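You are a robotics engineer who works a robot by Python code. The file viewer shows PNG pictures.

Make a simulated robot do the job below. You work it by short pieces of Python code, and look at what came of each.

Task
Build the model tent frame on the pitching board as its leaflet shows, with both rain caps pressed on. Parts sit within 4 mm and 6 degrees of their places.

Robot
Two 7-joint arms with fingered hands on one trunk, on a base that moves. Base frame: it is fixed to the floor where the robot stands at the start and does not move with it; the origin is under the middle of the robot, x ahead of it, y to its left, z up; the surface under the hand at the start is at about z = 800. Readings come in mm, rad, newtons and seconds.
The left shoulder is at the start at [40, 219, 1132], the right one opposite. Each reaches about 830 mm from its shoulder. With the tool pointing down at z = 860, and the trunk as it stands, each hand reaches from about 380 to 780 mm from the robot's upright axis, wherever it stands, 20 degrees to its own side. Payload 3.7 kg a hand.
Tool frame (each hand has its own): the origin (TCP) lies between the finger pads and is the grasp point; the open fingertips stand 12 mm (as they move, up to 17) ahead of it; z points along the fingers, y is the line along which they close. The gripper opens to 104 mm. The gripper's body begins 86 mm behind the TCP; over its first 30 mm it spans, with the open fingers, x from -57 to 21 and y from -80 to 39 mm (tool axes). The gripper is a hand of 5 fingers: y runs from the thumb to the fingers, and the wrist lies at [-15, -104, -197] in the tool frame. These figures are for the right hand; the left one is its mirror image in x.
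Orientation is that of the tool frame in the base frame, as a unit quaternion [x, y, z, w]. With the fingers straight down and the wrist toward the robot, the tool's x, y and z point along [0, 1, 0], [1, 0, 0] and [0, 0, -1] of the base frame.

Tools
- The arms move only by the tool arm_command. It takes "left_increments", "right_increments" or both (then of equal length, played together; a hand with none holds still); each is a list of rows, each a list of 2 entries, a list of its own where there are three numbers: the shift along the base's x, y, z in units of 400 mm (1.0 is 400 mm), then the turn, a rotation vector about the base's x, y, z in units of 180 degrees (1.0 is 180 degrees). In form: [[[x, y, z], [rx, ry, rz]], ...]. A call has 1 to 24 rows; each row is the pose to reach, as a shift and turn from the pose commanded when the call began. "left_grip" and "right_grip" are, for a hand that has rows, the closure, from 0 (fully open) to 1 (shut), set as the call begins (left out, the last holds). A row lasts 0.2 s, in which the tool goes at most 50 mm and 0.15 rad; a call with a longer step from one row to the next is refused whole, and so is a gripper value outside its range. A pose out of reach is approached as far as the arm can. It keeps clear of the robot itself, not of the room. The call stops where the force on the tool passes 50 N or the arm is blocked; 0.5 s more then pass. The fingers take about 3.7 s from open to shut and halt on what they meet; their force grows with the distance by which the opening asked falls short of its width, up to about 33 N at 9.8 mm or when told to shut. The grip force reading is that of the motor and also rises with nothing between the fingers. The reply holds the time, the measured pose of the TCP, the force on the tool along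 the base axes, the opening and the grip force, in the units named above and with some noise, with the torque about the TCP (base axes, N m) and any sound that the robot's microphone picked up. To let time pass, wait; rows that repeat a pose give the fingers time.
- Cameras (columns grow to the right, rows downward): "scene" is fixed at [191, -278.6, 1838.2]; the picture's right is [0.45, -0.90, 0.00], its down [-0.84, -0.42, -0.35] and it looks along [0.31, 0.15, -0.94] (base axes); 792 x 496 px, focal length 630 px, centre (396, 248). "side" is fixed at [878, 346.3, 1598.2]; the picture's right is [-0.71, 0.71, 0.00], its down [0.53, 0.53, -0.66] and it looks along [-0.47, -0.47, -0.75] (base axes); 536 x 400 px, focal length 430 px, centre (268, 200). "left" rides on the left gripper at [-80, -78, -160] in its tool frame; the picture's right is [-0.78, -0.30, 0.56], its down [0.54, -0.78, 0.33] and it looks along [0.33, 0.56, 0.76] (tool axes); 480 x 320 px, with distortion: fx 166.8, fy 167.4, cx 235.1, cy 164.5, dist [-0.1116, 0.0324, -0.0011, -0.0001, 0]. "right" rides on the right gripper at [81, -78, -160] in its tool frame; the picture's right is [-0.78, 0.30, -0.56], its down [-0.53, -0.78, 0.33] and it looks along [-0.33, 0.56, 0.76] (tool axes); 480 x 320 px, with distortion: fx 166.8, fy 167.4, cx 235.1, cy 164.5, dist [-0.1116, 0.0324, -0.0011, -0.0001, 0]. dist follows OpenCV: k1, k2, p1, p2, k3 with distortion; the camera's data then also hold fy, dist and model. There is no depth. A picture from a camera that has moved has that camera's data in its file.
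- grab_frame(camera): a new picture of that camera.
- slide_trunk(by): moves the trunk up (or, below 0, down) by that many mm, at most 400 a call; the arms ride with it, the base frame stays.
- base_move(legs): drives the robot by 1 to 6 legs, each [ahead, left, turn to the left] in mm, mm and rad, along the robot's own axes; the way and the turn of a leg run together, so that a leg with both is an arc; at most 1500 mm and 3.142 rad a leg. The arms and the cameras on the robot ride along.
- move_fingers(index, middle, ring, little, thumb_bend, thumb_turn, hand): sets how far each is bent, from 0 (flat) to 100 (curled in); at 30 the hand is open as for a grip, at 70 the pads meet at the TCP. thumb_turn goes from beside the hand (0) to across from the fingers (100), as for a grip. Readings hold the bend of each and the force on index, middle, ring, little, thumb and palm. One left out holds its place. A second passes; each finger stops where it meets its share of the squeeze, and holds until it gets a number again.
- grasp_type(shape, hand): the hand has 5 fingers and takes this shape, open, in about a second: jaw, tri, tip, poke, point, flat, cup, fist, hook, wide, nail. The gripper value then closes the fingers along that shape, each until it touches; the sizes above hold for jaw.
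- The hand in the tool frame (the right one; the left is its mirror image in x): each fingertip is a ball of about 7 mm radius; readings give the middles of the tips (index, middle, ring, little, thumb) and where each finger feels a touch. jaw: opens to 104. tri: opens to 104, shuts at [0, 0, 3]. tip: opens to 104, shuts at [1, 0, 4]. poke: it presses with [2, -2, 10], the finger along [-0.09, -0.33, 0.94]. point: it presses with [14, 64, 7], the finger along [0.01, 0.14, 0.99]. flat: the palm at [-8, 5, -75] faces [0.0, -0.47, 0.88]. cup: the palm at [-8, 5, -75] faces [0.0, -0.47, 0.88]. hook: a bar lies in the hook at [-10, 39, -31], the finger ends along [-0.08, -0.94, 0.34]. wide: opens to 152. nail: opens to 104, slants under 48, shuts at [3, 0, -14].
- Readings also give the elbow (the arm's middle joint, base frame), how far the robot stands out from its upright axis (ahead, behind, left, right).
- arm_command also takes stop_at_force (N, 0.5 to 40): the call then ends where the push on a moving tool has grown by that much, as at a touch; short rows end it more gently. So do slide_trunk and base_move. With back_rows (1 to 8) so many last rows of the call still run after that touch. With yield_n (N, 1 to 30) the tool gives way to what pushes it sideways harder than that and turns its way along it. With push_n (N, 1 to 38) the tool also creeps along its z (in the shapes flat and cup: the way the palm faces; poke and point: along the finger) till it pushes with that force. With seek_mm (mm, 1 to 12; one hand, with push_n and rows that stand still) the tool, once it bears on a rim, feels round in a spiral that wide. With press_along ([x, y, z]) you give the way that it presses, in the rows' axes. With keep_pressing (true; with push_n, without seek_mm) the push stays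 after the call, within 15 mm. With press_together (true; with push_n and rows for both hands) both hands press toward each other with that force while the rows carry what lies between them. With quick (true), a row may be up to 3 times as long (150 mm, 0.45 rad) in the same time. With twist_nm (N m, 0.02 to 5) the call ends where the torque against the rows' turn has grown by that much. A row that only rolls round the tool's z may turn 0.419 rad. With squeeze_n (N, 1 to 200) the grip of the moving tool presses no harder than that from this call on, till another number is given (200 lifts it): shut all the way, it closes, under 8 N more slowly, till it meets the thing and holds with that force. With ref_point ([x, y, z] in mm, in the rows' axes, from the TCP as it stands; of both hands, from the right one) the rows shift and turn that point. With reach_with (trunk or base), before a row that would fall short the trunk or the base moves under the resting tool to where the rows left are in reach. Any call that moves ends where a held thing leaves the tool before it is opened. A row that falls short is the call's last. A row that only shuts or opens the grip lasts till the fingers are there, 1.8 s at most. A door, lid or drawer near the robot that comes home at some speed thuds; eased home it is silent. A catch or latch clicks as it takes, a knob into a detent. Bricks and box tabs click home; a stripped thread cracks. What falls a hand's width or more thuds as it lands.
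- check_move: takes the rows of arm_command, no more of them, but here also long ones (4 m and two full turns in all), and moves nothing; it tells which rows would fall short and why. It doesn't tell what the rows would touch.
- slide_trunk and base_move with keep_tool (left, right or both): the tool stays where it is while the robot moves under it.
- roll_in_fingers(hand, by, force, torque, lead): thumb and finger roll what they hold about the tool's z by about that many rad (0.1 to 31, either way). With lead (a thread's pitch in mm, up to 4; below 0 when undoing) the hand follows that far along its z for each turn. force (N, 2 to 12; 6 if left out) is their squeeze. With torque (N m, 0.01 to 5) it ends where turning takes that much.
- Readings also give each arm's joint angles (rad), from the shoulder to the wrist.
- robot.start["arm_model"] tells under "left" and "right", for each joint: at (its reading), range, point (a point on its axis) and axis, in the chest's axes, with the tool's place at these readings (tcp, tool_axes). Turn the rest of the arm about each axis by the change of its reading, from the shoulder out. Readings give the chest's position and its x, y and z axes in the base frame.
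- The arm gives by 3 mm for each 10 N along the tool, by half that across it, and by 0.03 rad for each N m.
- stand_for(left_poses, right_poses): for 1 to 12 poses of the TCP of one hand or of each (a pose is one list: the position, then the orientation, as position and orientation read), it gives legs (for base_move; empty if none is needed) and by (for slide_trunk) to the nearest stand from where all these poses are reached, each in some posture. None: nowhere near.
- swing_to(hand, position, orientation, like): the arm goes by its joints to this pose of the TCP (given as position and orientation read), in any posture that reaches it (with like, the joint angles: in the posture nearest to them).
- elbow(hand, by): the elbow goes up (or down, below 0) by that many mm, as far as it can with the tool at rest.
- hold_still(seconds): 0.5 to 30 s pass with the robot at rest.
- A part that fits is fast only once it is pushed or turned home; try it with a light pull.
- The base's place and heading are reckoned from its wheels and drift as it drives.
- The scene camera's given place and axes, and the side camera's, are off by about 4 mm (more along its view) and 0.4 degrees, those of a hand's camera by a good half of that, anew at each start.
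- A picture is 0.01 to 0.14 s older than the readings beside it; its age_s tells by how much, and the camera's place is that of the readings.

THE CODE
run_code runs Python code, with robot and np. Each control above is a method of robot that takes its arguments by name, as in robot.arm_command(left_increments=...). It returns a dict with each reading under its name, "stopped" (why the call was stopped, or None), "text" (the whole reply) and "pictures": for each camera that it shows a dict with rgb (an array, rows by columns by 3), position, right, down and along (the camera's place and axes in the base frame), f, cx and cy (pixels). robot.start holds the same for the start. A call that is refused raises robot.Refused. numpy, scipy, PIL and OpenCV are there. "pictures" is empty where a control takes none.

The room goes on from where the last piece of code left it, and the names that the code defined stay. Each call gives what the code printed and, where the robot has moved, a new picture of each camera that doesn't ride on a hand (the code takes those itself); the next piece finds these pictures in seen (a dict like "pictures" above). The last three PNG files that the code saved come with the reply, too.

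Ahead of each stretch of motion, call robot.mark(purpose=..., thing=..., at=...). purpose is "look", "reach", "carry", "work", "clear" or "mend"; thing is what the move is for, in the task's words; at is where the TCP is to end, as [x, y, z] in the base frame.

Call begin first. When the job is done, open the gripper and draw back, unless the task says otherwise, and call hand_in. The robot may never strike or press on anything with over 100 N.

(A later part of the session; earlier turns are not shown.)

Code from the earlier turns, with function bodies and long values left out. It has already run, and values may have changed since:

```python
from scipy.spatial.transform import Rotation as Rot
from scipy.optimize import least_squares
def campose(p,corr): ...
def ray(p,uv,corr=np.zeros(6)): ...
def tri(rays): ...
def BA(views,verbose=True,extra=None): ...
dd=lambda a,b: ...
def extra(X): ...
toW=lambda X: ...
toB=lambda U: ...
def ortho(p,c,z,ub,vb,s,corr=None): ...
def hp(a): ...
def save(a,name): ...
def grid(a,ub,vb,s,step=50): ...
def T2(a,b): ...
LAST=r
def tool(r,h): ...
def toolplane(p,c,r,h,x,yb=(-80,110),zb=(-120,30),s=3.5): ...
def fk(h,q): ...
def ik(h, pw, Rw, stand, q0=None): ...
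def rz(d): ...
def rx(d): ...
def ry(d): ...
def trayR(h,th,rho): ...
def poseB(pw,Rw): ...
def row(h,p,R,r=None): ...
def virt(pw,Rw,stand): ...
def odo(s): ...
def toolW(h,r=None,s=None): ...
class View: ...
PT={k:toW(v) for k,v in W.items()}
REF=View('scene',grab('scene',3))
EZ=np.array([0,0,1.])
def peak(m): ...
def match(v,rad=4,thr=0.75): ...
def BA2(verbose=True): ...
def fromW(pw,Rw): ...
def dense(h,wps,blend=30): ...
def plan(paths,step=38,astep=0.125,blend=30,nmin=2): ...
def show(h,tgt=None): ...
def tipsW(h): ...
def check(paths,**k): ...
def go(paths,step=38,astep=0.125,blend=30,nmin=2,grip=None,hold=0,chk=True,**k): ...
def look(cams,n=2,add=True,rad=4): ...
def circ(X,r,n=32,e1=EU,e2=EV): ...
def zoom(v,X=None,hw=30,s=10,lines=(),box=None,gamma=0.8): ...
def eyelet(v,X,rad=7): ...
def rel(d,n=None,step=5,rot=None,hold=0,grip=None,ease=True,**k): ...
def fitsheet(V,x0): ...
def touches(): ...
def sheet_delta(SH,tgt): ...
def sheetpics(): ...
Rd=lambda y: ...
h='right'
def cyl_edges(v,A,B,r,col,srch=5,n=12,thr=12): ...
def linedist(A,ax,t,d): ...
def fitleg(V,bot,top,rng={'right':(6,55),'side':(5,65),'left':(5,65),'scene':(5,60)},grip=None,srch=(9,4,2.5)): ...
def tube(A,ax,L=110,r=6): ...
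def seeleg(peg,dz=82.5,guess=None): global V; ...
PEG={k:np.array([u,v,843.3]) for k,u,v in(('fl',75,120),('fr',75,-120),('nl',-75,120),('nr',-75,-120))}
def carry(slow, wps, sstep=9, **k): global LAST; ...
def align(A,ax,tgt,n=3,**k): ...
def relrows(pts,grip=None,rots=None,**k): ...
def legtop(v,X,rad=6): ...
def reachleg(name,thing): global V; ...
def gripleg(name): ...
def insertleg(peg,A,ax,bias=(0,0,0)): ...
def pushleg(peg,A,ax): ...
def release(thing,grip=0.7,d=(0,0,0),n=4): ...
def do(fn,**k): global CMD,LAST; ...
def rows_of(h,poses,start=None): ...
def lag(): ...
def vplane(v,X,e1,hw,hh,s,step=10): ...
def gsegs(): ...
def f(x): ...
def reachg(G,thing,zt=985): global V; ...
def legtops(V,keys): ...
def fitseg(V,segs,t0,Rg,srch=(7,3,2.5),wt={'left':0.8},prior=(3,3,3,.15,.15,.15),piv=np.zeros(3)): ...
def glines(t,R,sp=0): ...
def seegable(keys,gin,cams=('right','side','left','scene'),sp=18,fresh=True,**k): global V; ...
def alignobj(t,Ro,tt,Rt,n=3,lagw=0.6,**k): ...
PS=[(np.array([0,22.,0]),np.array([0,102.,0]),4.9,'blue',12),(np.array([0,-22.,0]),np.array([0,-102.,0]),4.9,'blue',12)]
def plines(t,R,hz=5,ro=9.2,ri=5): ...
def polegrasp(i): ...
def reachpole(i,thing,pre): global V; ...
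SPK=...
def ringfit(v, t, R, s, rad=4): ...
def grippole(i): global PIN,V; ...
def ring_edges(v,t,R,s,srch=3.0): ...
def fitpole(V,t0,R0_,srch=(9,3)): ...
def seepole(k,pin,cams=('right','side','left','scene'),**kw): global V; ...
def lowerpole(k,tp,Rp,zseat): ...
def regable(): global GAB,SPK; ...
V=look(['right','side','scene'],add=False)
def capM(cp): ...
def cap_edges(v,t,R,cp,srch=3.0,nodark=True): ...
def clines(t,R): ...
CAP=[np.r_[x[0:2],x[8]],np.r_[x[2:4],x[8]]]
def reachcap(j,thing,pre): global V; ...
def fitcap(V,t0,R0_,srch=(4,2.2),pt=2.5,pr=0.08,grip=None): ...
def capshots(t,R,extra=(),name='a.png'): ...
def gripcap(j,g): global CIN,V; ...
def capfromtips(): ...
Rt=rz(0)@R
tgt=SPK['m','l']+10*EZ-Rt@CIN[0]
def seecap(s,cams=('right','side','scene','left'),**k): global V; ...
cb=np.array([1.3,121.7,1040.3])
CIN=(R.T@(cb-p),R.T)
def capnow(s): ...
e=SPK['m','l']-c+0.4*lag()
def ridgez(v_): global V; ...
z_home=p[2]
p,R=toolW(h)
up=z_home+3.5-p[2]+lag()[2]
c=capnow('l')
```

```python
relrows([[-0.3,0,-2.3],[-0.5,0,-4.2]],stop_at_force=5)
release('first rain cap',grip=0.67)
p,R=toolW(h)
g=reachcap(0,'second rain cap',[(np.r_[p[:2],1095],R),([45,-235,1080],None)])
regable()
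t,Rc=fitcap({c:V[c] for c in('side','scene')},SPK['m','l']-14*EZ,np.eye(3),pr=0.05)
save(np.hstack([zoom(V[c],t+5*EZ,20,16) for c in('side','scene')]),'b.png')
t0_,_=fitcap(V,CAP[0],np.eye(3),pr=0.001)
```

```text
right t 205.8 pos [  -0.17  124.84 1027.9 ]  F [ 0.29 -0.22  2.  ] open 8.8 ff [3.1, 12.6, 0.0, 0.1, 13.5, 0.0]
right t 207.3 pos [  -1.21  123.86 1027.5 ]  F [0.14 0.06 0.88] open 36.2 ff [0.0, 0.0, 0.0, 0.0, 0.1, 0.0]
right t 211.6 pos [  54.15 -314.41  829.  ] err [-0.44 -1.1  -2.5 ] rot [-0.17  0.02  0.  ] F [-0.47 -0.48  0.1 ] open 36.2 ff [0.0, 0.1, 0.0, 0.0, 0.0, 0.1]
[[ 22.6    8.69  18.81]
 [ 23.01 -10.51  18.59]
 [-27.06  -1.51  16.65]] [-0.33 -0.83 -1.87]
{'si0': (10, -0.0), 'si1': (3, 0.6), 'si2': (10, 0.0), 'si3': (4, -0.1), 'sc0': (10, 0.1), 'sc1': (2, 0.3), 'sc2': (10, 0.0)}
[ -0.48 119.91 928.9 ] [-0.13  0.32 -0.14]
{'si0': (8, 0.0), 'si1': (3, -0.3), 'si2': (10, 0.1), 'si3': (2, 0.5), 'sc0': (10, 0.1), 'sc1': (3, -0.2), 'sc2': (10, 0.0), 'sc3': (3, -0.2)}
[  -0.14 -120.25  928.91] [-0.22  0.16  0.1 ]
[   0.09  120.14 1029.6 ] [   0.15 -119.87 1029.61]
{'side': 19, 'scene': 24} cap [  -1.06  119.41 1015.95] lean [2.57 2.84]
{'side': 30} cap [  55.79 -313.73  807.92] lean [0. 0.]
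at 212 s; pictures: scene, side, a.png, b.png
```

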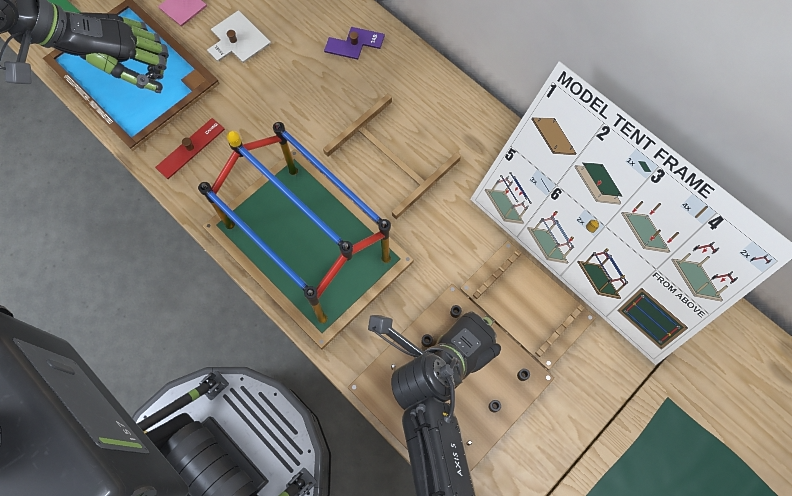

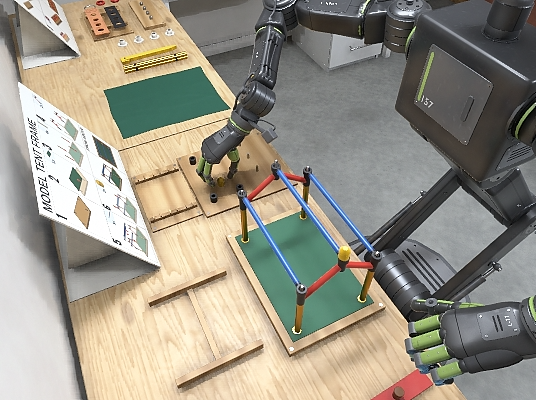

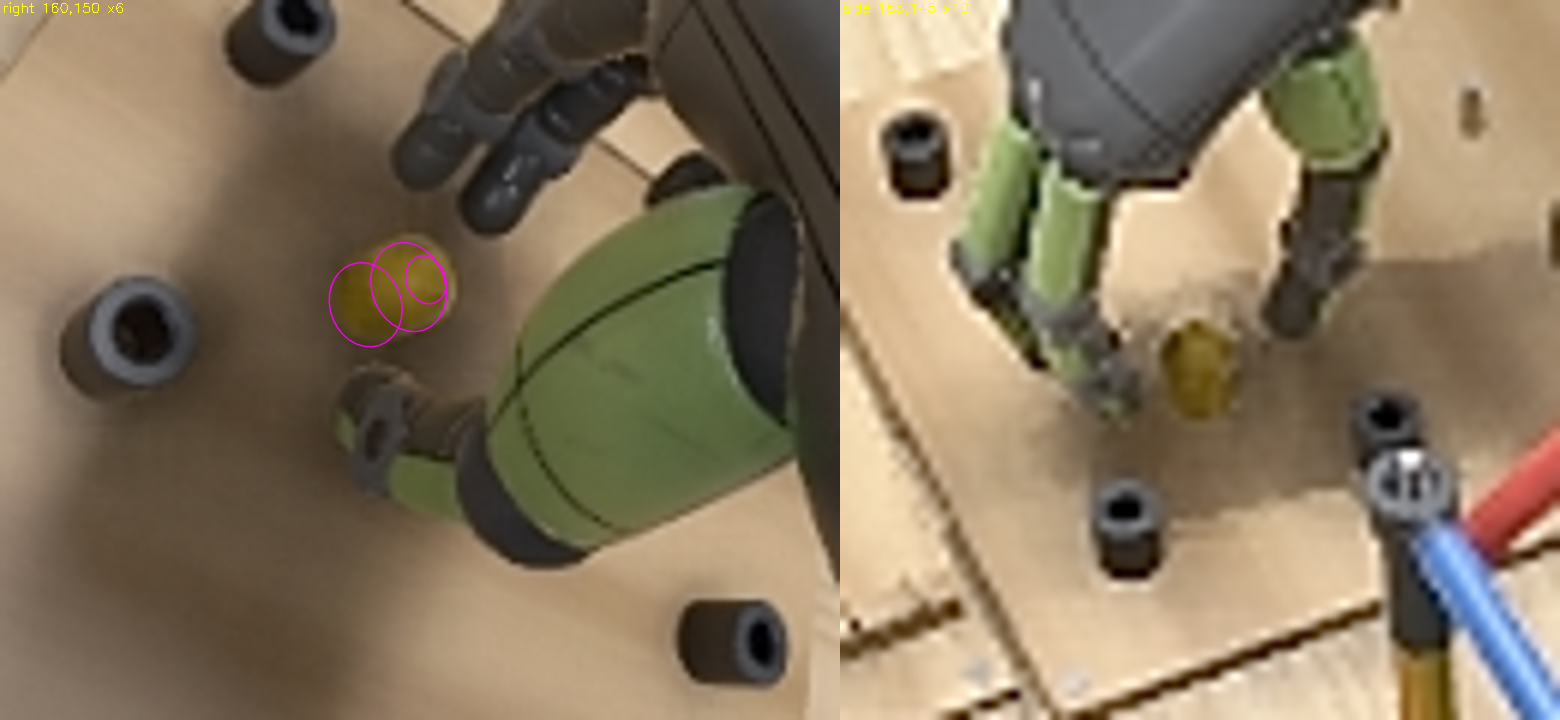

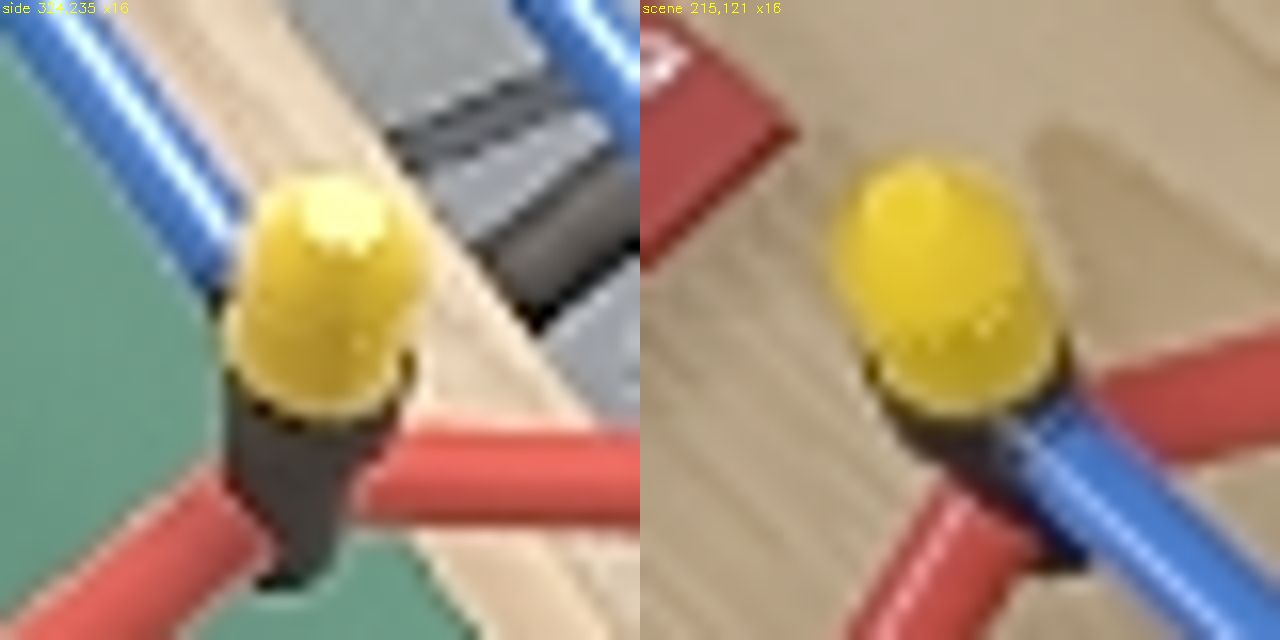

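```python
gripcap(0,g+[0.7,-0.8,1.0])
assert min(np.array(LAST['right_finger forces'])[[0,1,4]])>1.5
ct=capfromtips(); print(ct); assert 12<ct[2]<15.5
p,R=toolW(h); c=p+R@np.r_[ct[:2],4]; CIN=(R.T@(np.r_[c[:2],808.6]-p),R.T)
robot.mark(purpose='carry',thing='second rain cap',at=toB([0,-118,1029]).tolist())
Rt=R; tgt=SPK['m','r']+10*EZ-Rt@CIN[0]
carry(18,[([p[0],p[1],940],R),([35,-250,1088],None),(np.r_[tgt[:2],1088],Rt),(tgt,Rt)],sstep=9,step=38,blend=34)
touches()
tc,Rc=seecap('r',cams=('right','side'),pr=0.04)
```

```text
right t 213.1 pos [  53.89 -313.65  824.3 ]  F [ 0.54 -0.35 -0.1 ] open 36.2 ff [0.0, 0.1, 0.1, 0.0, 0.1, 0.0]
[[ 22.33   9.48  14.11]
 [ 22.77  -9.72  13.89]
 [-27.31  -0.79  11.95]]
[]
right t 215.4 pos [  55.63 -312.54  823.  ]  F [ 0.   -0.03 -0.03] open 12.8 ff [4.2, 5.5, 0.0, 0.0, 9.4, 0.0]
['right_touch: [[6.0, 7.3, 2.3], [-5.6, 5.9, 2.9], -, -, [0.7, -8.1, 2.1]]']
[[ 12.3    8.87  12.  ]
 [ 10.58  -8.83  12.76]
 [-12.14   1.54  12.15]]
{'side': 10} cap [  56.97 -313.8   807.88] lean [0.   1.72]
[-1.21  0.54 15.17]
[ 0.19  1.31 13.22]
right t 219.5 pos [  -0.81 -120.52 1054.3 ] err [ 0.56 -0.47  0.29] rot [ 0.2   0.28 -0.16] F [-0.32  0.32  0.4 ] open 13.0 ff [4.4, 5.9, 0.0, 0.0, 10.3, 0.0]
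['right_touch: [[6.1, 8.1, 2.4], [-5.8, 6.2, 3.2], -, -, [0.3, -6.7, 1.2]]']
tips [ 0.83  0.87 13.99] [   0.25 -119.69 1050.35]
{'right': 10, 'side': 18} cap [  -0.43 -120.95 1039.66] lean [-0.46 -0.33]
cap - spike [-0.57 -1.08 10.06] in tool [-0.44 -0.31 14.64] lag [ 0.42 -0.36  0.22]
at 220 s; pictures: scene, side, a.png
```

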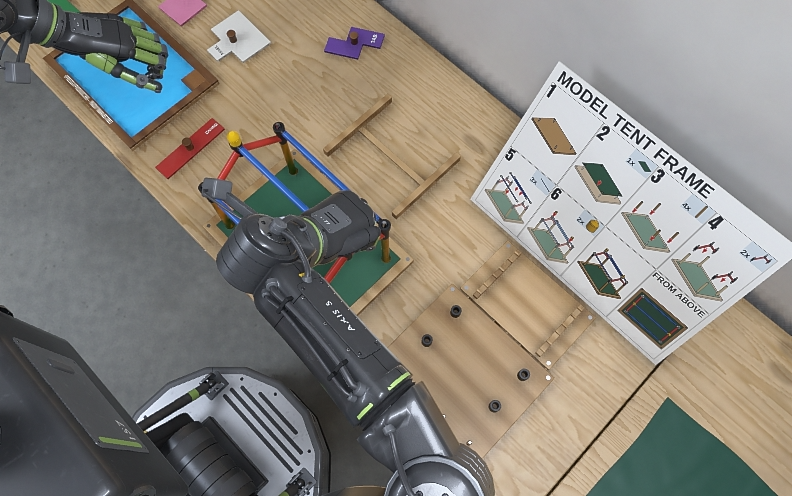

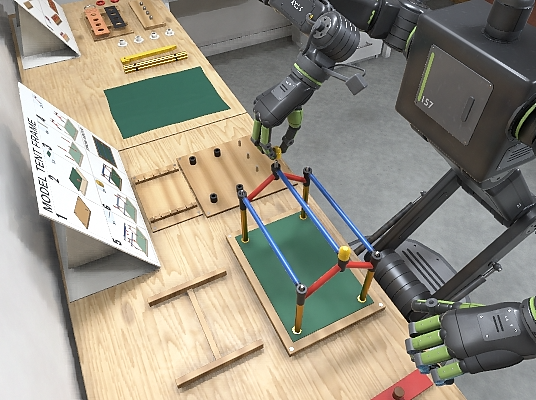

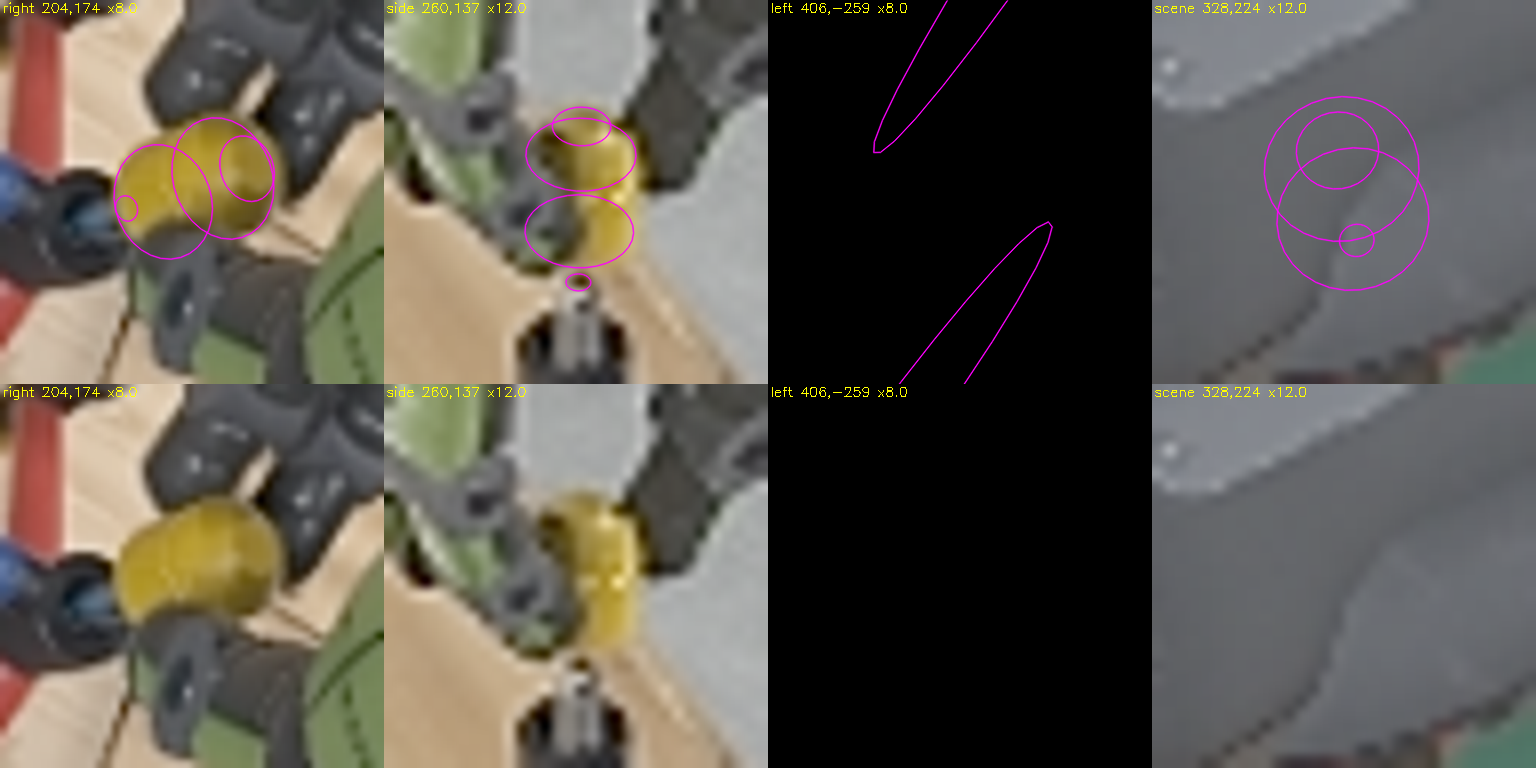

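```python
p,R=toolW(h); cb=np.array([-0.15,-120.4,1039.8]); CIN=(R.T@(cb-p),R.T)
e=SPK['m','r']-cb+0.5*lag()
relrows([[e[0],e[1],z] for z in(-4,-6.5,-7.5)])
c=capnow('r'); e=SPK['m','r']-c+0.4*lag(); assert np.linalg.norm(e[:2])<2.5
zt=1015.5-c[2]
robot.mark(purpose='work',thing='second rain cap',at=toB([0,-120,1029.5]).tolist())
relrows([[e[0],e[1],z] for z in(-1,-2.5,-4.5,-7,-10,zt+3,zt,zt-2,zt-3.5,zt-4.8)],stop_at_force=8)
touches(); capnow('r')
tc,Rc=seecap('r',cams=('right','side'),pr=0.03)
```

```text
right t 220.6 pos [  -1.35 -120.49 1047.1 ]  F [ 0.38 -0.82  0.1 ] open 13.0 ff [4.4, 5.8, 0.0, 0.0, 10.1, 0.0]
cap bottom - spike top [-0.83 -0.5   2.99] lag [-0.47 -0.51  0.39]
>> heard: snap
>> stopped in row 10 (right hand): the force on the tool changed by as much as was asked; the commanded pose now lies on the row's line, as far along as the tool got
right t 223.4 pos [   0.73 -119.16 1030.3 ]  F [-0.66  0.09  2.8 ] open 12.0 ff [8.5, 10.7, 0.0, 0.0, 15.9, 0.0]
['right_touch: [[5.7, 7.8, 2.2], [-5.1, 6.7, 5.5], -, -, [0.7, -7.6, 1.7]]']
cap bottom - spike top [  1.33   0.85 -13.8 ] lag [0. 0. 0.]
tips [ 0.51  0.88 13.19] [   1.82 -118.65 1026.35]
{'right': 6, 'side': 16} cap [   2.59 -117.32 1016.6 ] lean [-0.2  -0.22]
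cap - spike [  2.45   2.55 -13.01] in tool [ 1.82  1.13 13.78] lag [0. 0. 0.]
at 223 s; pictures: scene, side, a.png
```

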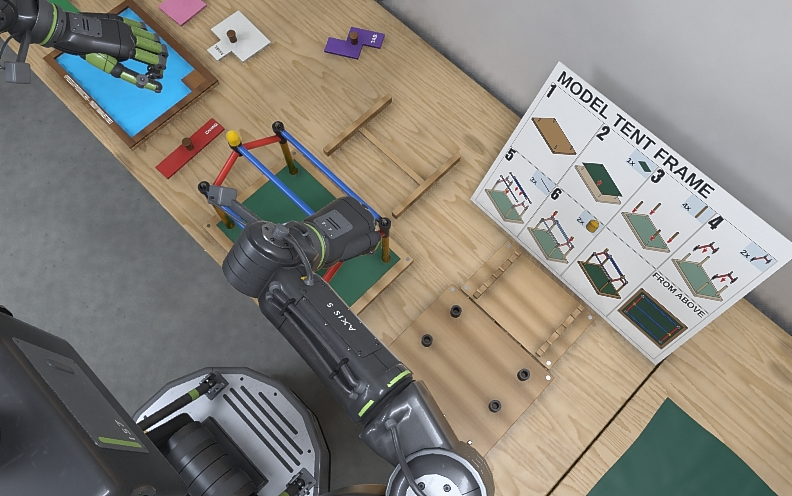

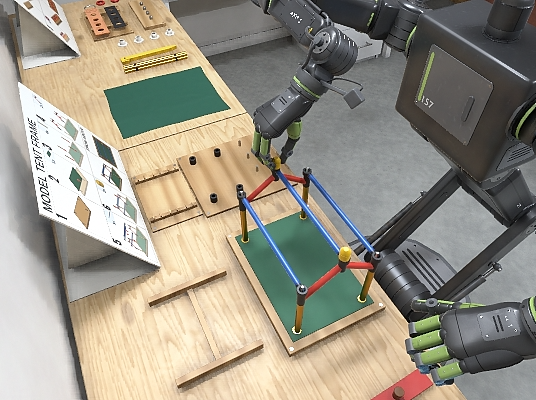

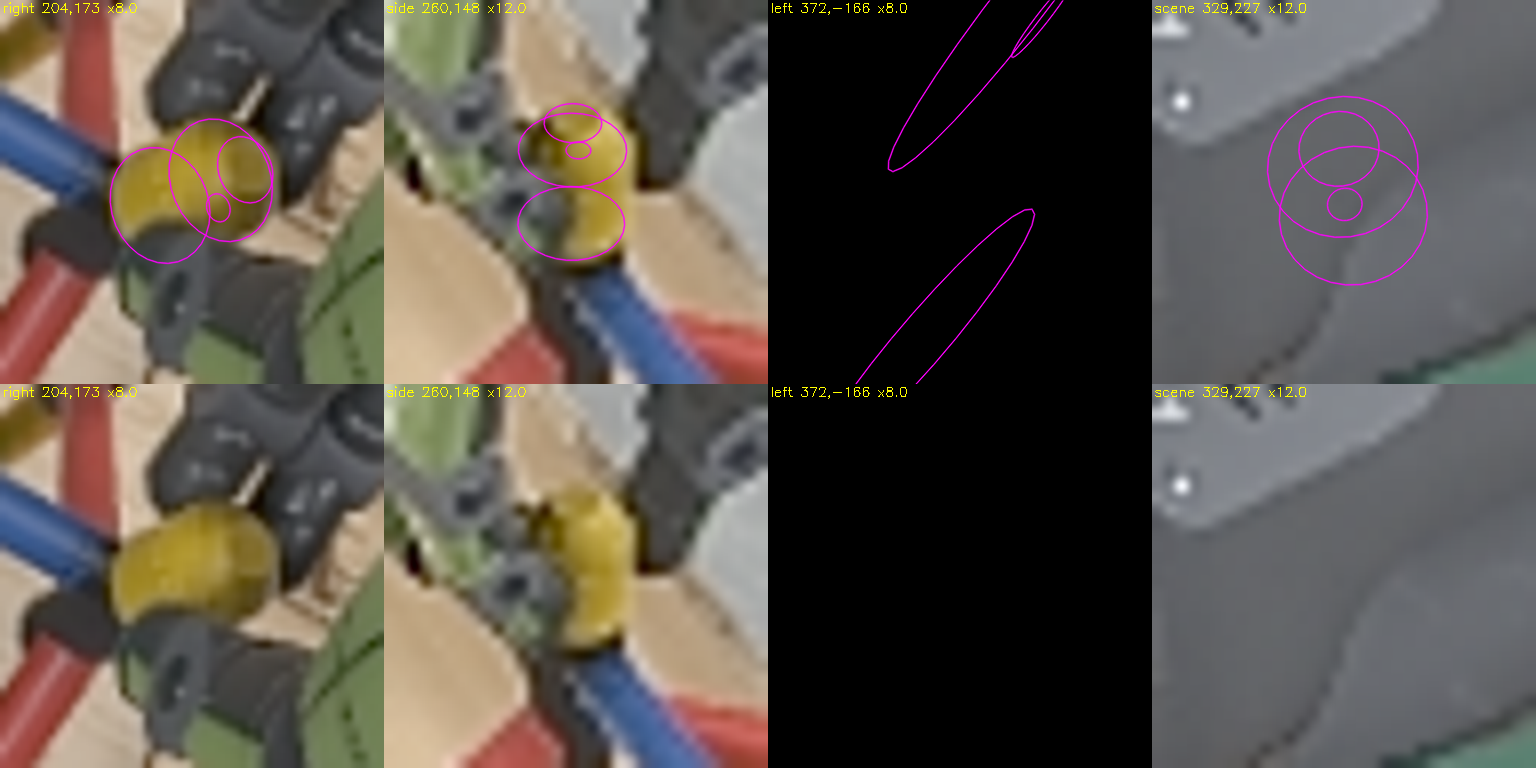

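```python
ridgez(-120)
relrows([[-0.6,-1,2.2],[-1,-1.6,4.2],[-1,-1.6,4.2],[-1,-1.6,4.2]])
ridgez(-120); c=capnow('r'); capshots(c,np.eye(3))
```

```text
{'si0': (12, -0.0), 'si1': (12, 0.0), 'sc0': (12, 0.0), 'sc1': (4, 0.0)}
ridge ends [  -1.36  119.98 1011.73] [   2.7  -119.98 1011.94]
{'si0': (8, -0.0), 'si1': (1, -0.5), 'si2': (10, -0.0), 'si3': (1, -0.1), 'sc0': (4, 0.1), 'sc3': (4, 0.0)}
gable [   1.99 -118.04  929.04] [-0.56  0.14  0.05]
right t 224.3 pos [  -0.15 -120.3  1034.2 ]  F [ 0.29 -0.22 -0.32] open 12.1 ff [4.9, 6.6, 0.0, 0.1, 10.9, 0.0]
{'si0': (12, -0.0), 'si1': (12, 0.0), 'sc0': (12, 0.0), 'sc1': (4, 0.0)}
ridge ends [  -1.32  119.99 1011.69] [   1.19 -119.99 1014.25]
{'si0': (9, 0.0), 'si1': (2, -0.1), 'si2': (10, -0.0), 'si3': (2, 0.0), 'sc0': (5, 0.3), 'sc3': (4, -0.0)}
gable [   0.15 -118.77  931.35] [-0.    0.03 -0.35]
cap bottom - spike top [ 0.42 -0.34 -9.91] lag [ 0.09  0.34 -0.22]
at 224 s; pictures: scene, side, a.png
```

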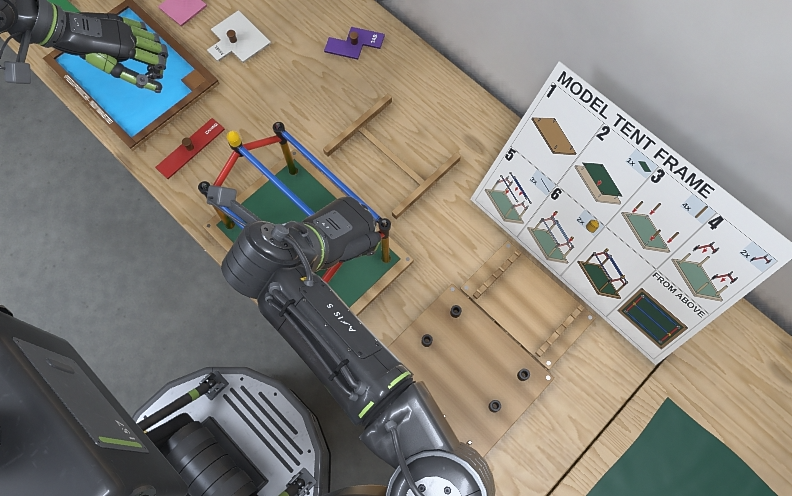

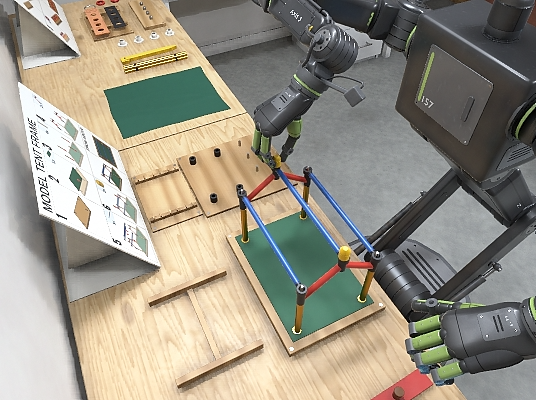

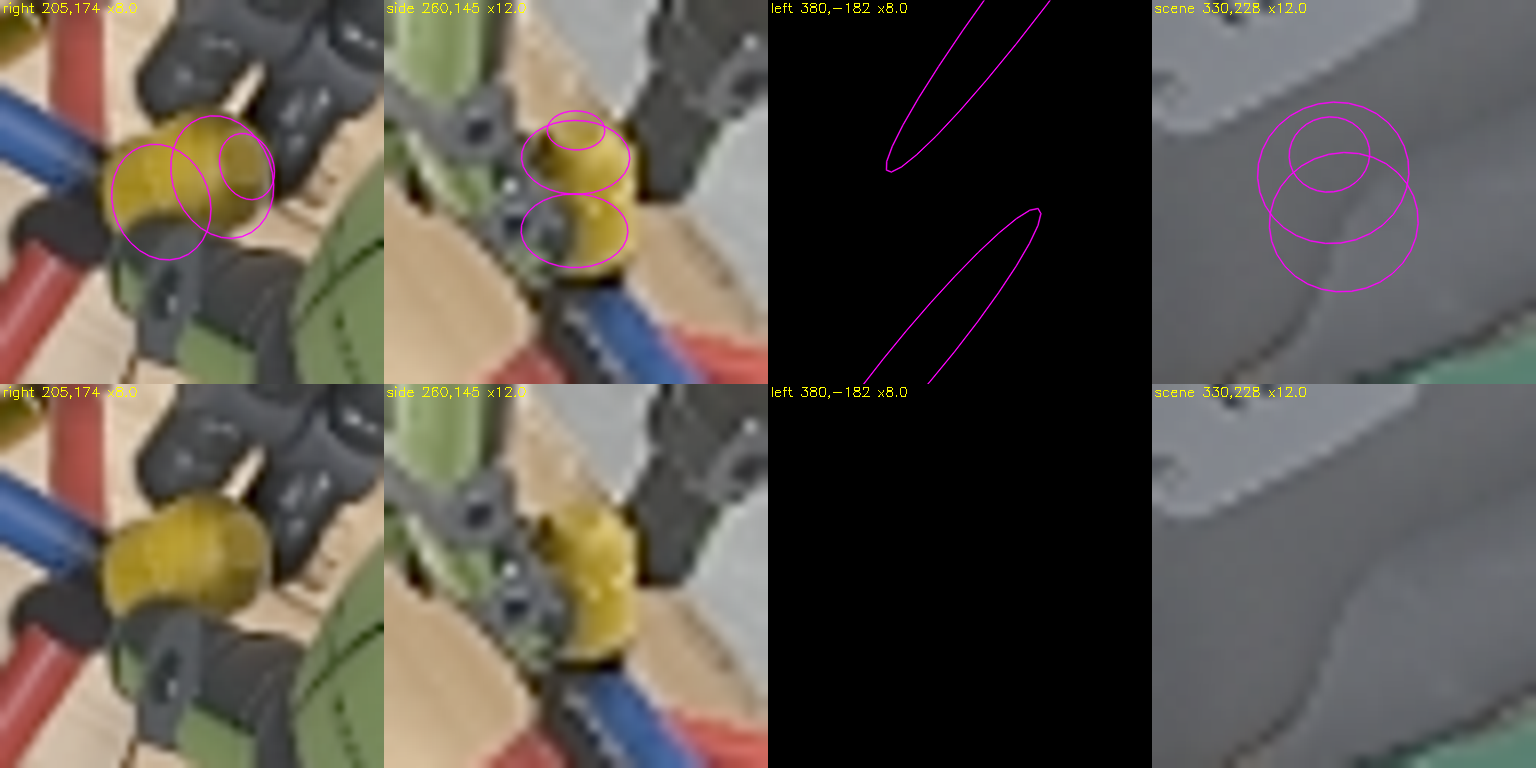

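```python
relrows([[0,-0.5,-2],[-0.2,-0.9,-3.8]],stop_at_force=5)
release('second rain cap',grip=0.65)
p,R=toolW(h)
robot.mark(purpose='clear',thing='model tent frame',at=toB([-10,-390,1100]).tolist())
go({h:[(np.r_[p[:2],1105],R),([-10,-390,1100],Rd(0))]},step=38,blend=35,grip=0.0)
V=look(['right','side','scene','left'],add=False,n=4)
regable()
for u,z in((75,967),(-75,967),(0,1011)):
    t,R_=fitpole({c:V[c] for c in('side','scene')},np.array([u,0,z*1.]),np.eye(3),srch=(4,2.5)); print('pole',t,Rot.from_matrix(R_).as_rotvec(degrees=True))
for s in 'lr': fitcap({c:V[c] for c in('side','scene')},SPK['m',s]-14*EZ,np.eye(3),pr=0.03)
for k in PEG: fitleg({c:V[c] for c in('side','scene')},np.r_[PEG[k][:2],818],np.r_[PEG[k][:2],928],rng={'side':(15,85),'scene':(20,70)},srch=(4,2.5),grip=np.r_[PEG[k][:2],830])
print({k:(o-V['scene'].proj(PT[k])).round(1).tolist() for k,o in match(V['scene']).items() if k in('lf00','lf30','lf61','lf23','Bnl','Bfr','Bnr')})
save(zoom(V['side'],box=(205,135,405,365),s=5),'a.png'); save(zoom(V['scene'],box=(185,110,425,355),s=5),'b.png')
```

```text
right t 225.2 pos [  -0.56 -122.23 1031.  ]  F [ 0.66 -0.41  1.1 ] open 12.5 ff [4.9, 6.9, 0.0, 0.0, 11.0, 0.0]
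right t 226.7 pos [  -1.66 -121.44 1029.9 ]  F [ 0.16 -0.03  0.59] open 39.3 ff [0.0, 0.0, 0.0, 0.1, 0.0, 0.1]
right t 229.9 pos [ -12.03 -390.95 1100.6 ] err [-2.03 -0.95  0.6 ] rot [-0.19  0.13  0.17] F [-0.57  1.07 -0.3 ] open 98.9 ff [0.0, 0.0, 0.0, 0.1, 0.1, 0.0]
{'si0': (10, 0.0), 'si1': (2, -0.0), 'si2': (9, -0.0), 'si3': (4, -0.2), 'sc0': (10, 0.0), 'sc1': (2, 0.2), 'sc2': (10, -0.0), 'sc3': (1, -2.8)}
[ -0.57 119.75 928.91] [-0.15  0.09 -0.14]
{'si0': (8, 0.0), 'si1': (4, -0.0), 'si2': (9, -0.0), 'si3': (2, 0.6), 'sc0': (10, 0.1), 'sc1': (4, 0.4), 'sc2': (10, 0.1), 'sc3': (3, -0.3)}
[   0.32 -119.97  928.85] [-0.18  0.36 -0.03]
[  -0.42  120.01 1029.61] [   0.95 -119.66 1029.54]
{'si0': (12, 0.0), 'si1': (12, 0.0), 'sc0': (12, -0.0), 'sc1': (12, -0.0)}
{('side', -1): 15, ('scene', 1): 20, ('scene', -1): 16}
pole [ 74.92  -1.08 967.63] [0.33 1.54 0.19]
{'si0': (12, 0.0), 'si1': (12, 0.0), 'sc0': (12, 0.0), 'sc1': (12, 0.0)}
{('side', -1): 13, ('scene', 1): 20}
pole [-75.49  -0.25 967.65] [ 0.03 -1.13  0.37]
{'si0': (12, -0.0), 'si1': (12, 0.0), 'sc0': (12, 0.0), 'sc1': (12, -0.0)}
{('side', 1): 11, ('side', -1): 9, ('scene', -1): 10}
pole [  -0.38   -0.54 1011.53] [0.02 3.5  0.45]
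{'side': 18, 'scene': 23} cap [  -0.38  120.05 1015.64] lean [-0.17 -0.82]
{'side': 21, 'scene': 24} cap [   1.04 -117.62 1012.9 ] lean [-1.79 -5.26]
{'side': (12, -0.02, 6.1), 'scene': (12, -0.0, 5.9)}
bottom [ 74.65 120.17 818.  ] lean deg [ 0.21 -0.09]
{'side': (12, 0.02, 6.2), 'scene': (12, 0.01, 6.1)}
bottom [  75.28 -120.04  818.  ] lean deg [-0.03  0.37]
{'side': (12, -0.02, 6.0), 'scene': (9, 0.02, 5.9)}
bottom [-74.36 120.51 818.  ] lean deg [-2.19 -1.4 ]
{'side': (7, -0.09, 5.7), 'scene': (12, -0.09, 6.0)}
bottom [ -74.73 -120.92  818.  ] lean deg [-1.04 -0.85]
{'lf00': [0.0, -0.1], 'lf23': [0.1, -0.0], 'lf30': [0.0, 0.0], 'lf61': [0.0, -0.1], 'Bnl': [-0.0, 0.1], 'Bnr': [0.1, 0.2], 'Bfr': [-0.1, -0.1]}
at 230 s; pictures: scene, side, a.png, b.png
```

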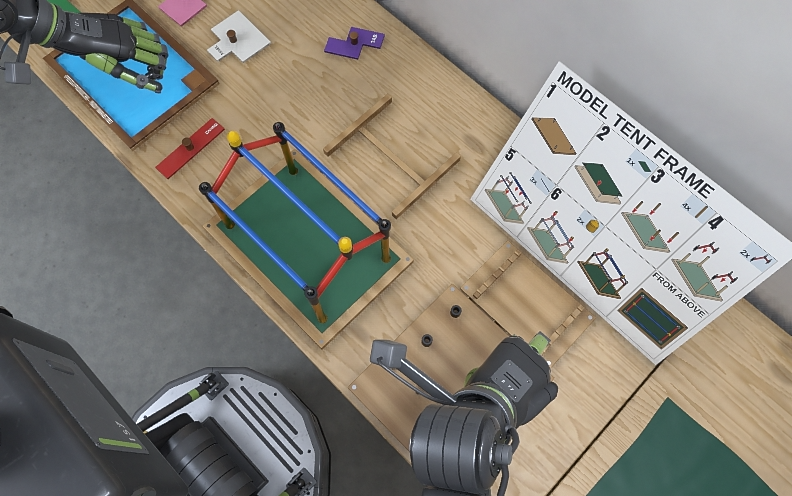

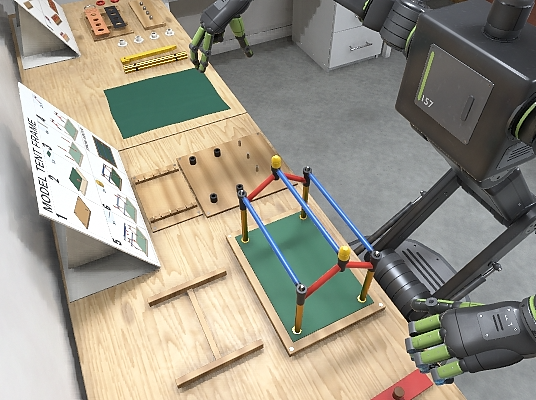

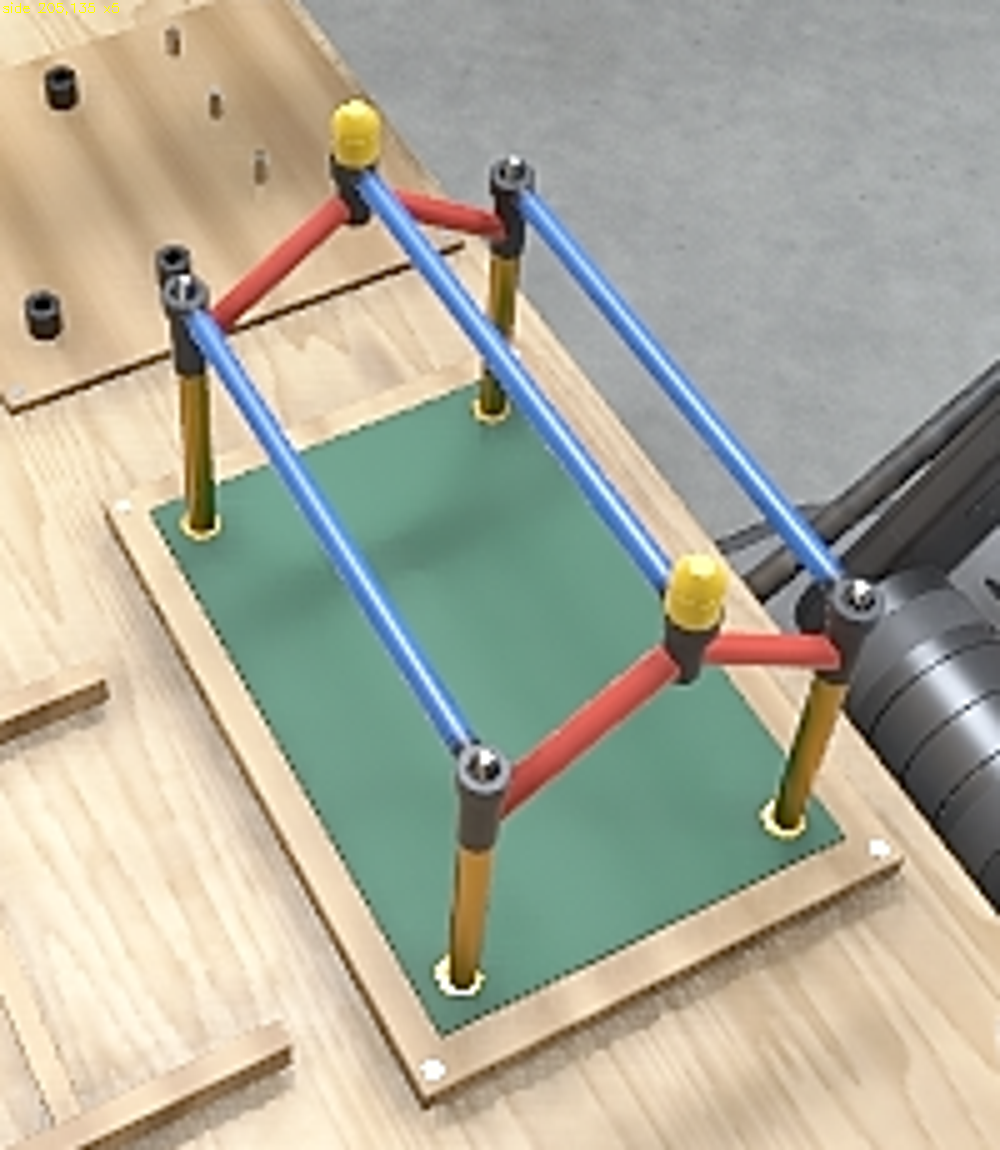

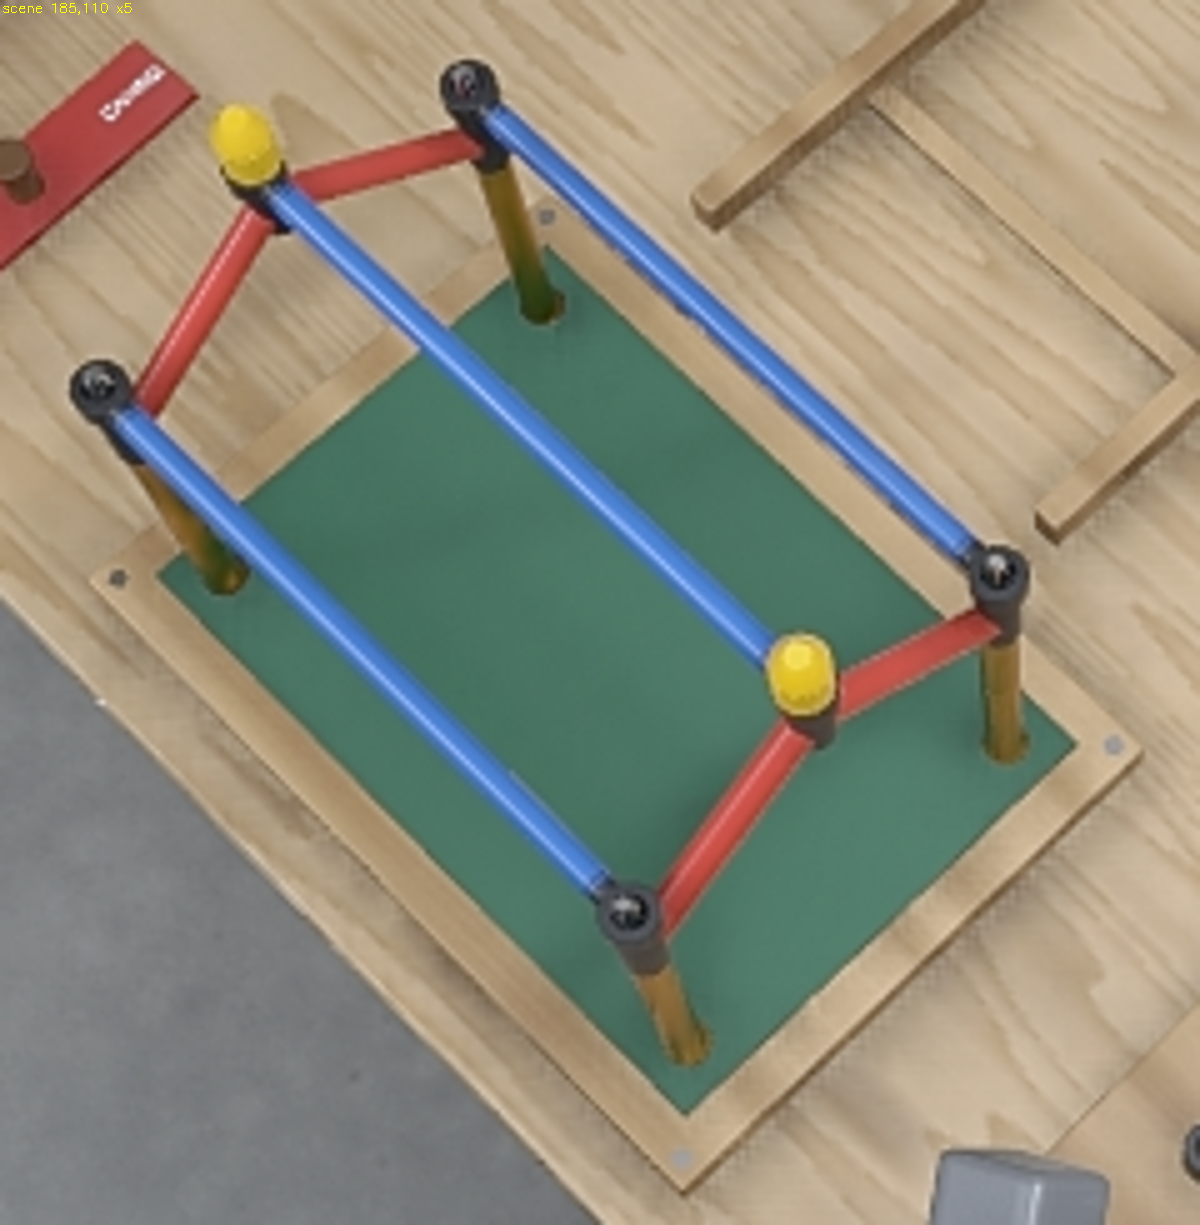

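```python
ims=[]
for v_ in(120,-120):
    c=np.array([0,v_,1015.8]); ims+=[zoom(V[k],c+6*EZ,16,12,clines(c,np.eye(3))) for k in('side','scene')]
b=np.array([-75,120,818.]); b2=np.array([-75,-120,818.])
row2=[zoom(V['left'],b+60*EZ,32,6,tube(b,EZ)),zoom(V['side'],b+55*EZ,32,6,tube(b,EZ)),zoom(V['side'],b2+55*EZ,24,8,tube(b2,EZ)),zoom(V['scene'],b2+55*EZ,24,8,tube(b2,EZ))]
save(np.vstack([np.hstack(ims),np.hstack(row2)]),'a.png')
fitleg({c:V[c] for c in('side','left')},b,b+110*EZ,rng={'side':(15,95),'left':(15,95)},srch=(4,2.5),grip=b+12*EZ)
d=np.abs(V['scene'].rgb/V['scene'].rgb.mean()-REF.rgb/REF.rgb.mean()).mean(2); save(np.dstack([d*400]*3),'b.png')
```

```text
{'side': (12, -0.05, 5.8), 'left': (12, 0.01, 5.9)}
bottom [-75.3  120.09 818.  ] lean deg [ 0.04 -0.11]
at 230 s; pictures: a.png, b.png
```

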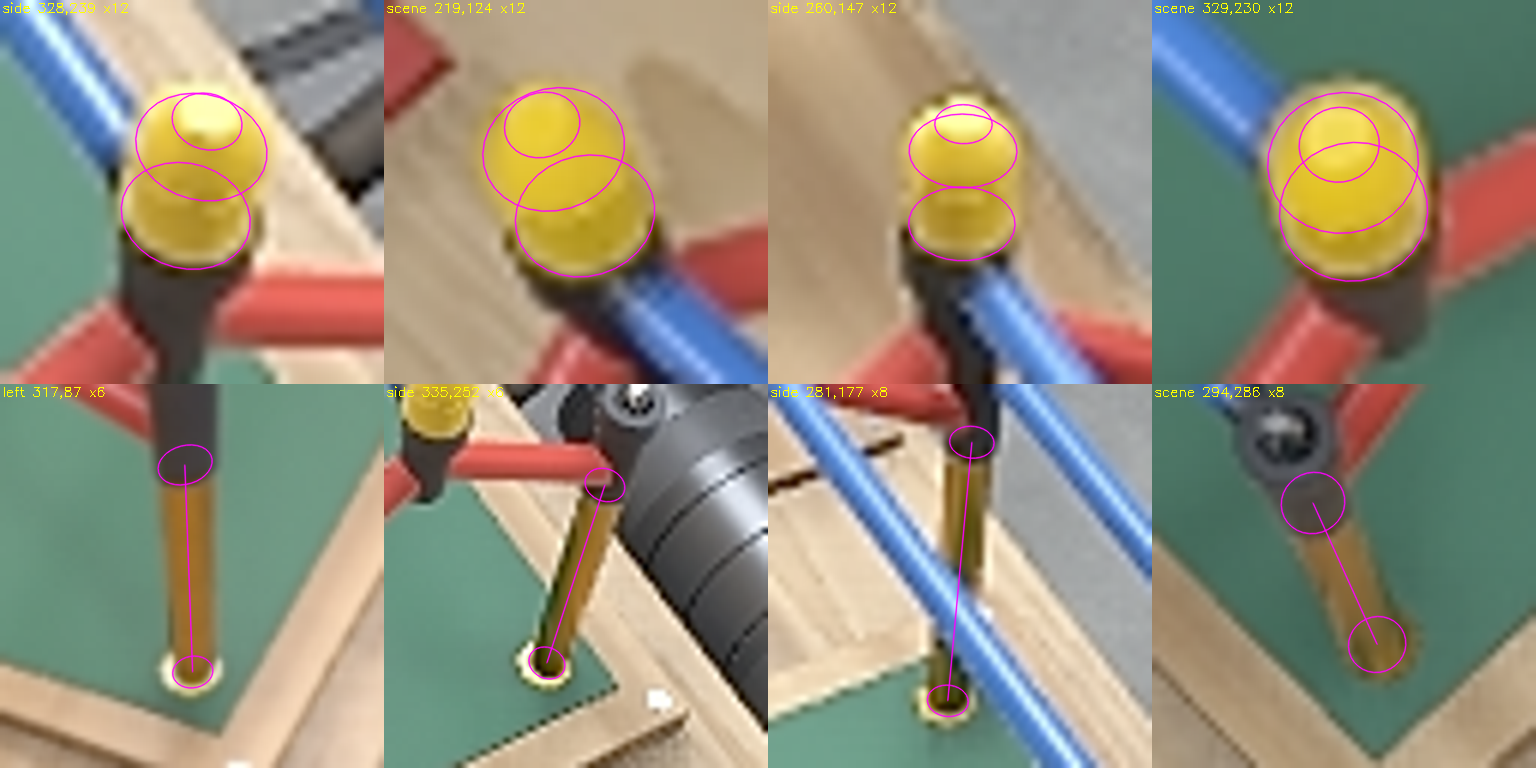

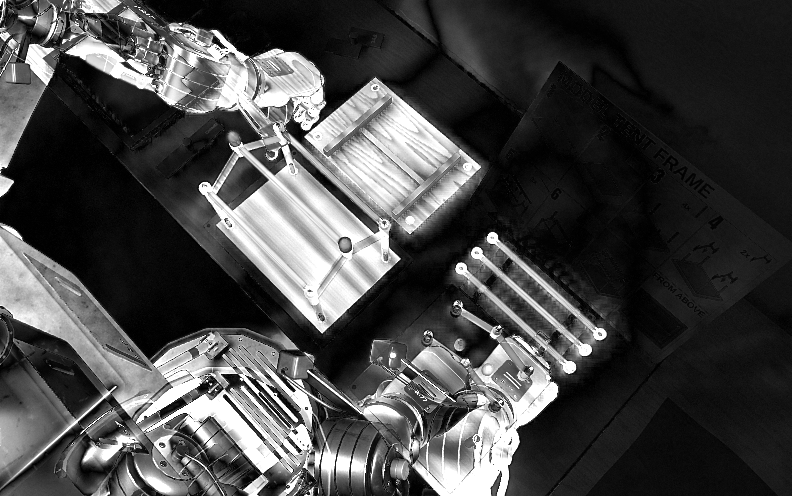

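Request:
hand_in()

```text
Handed in.
```

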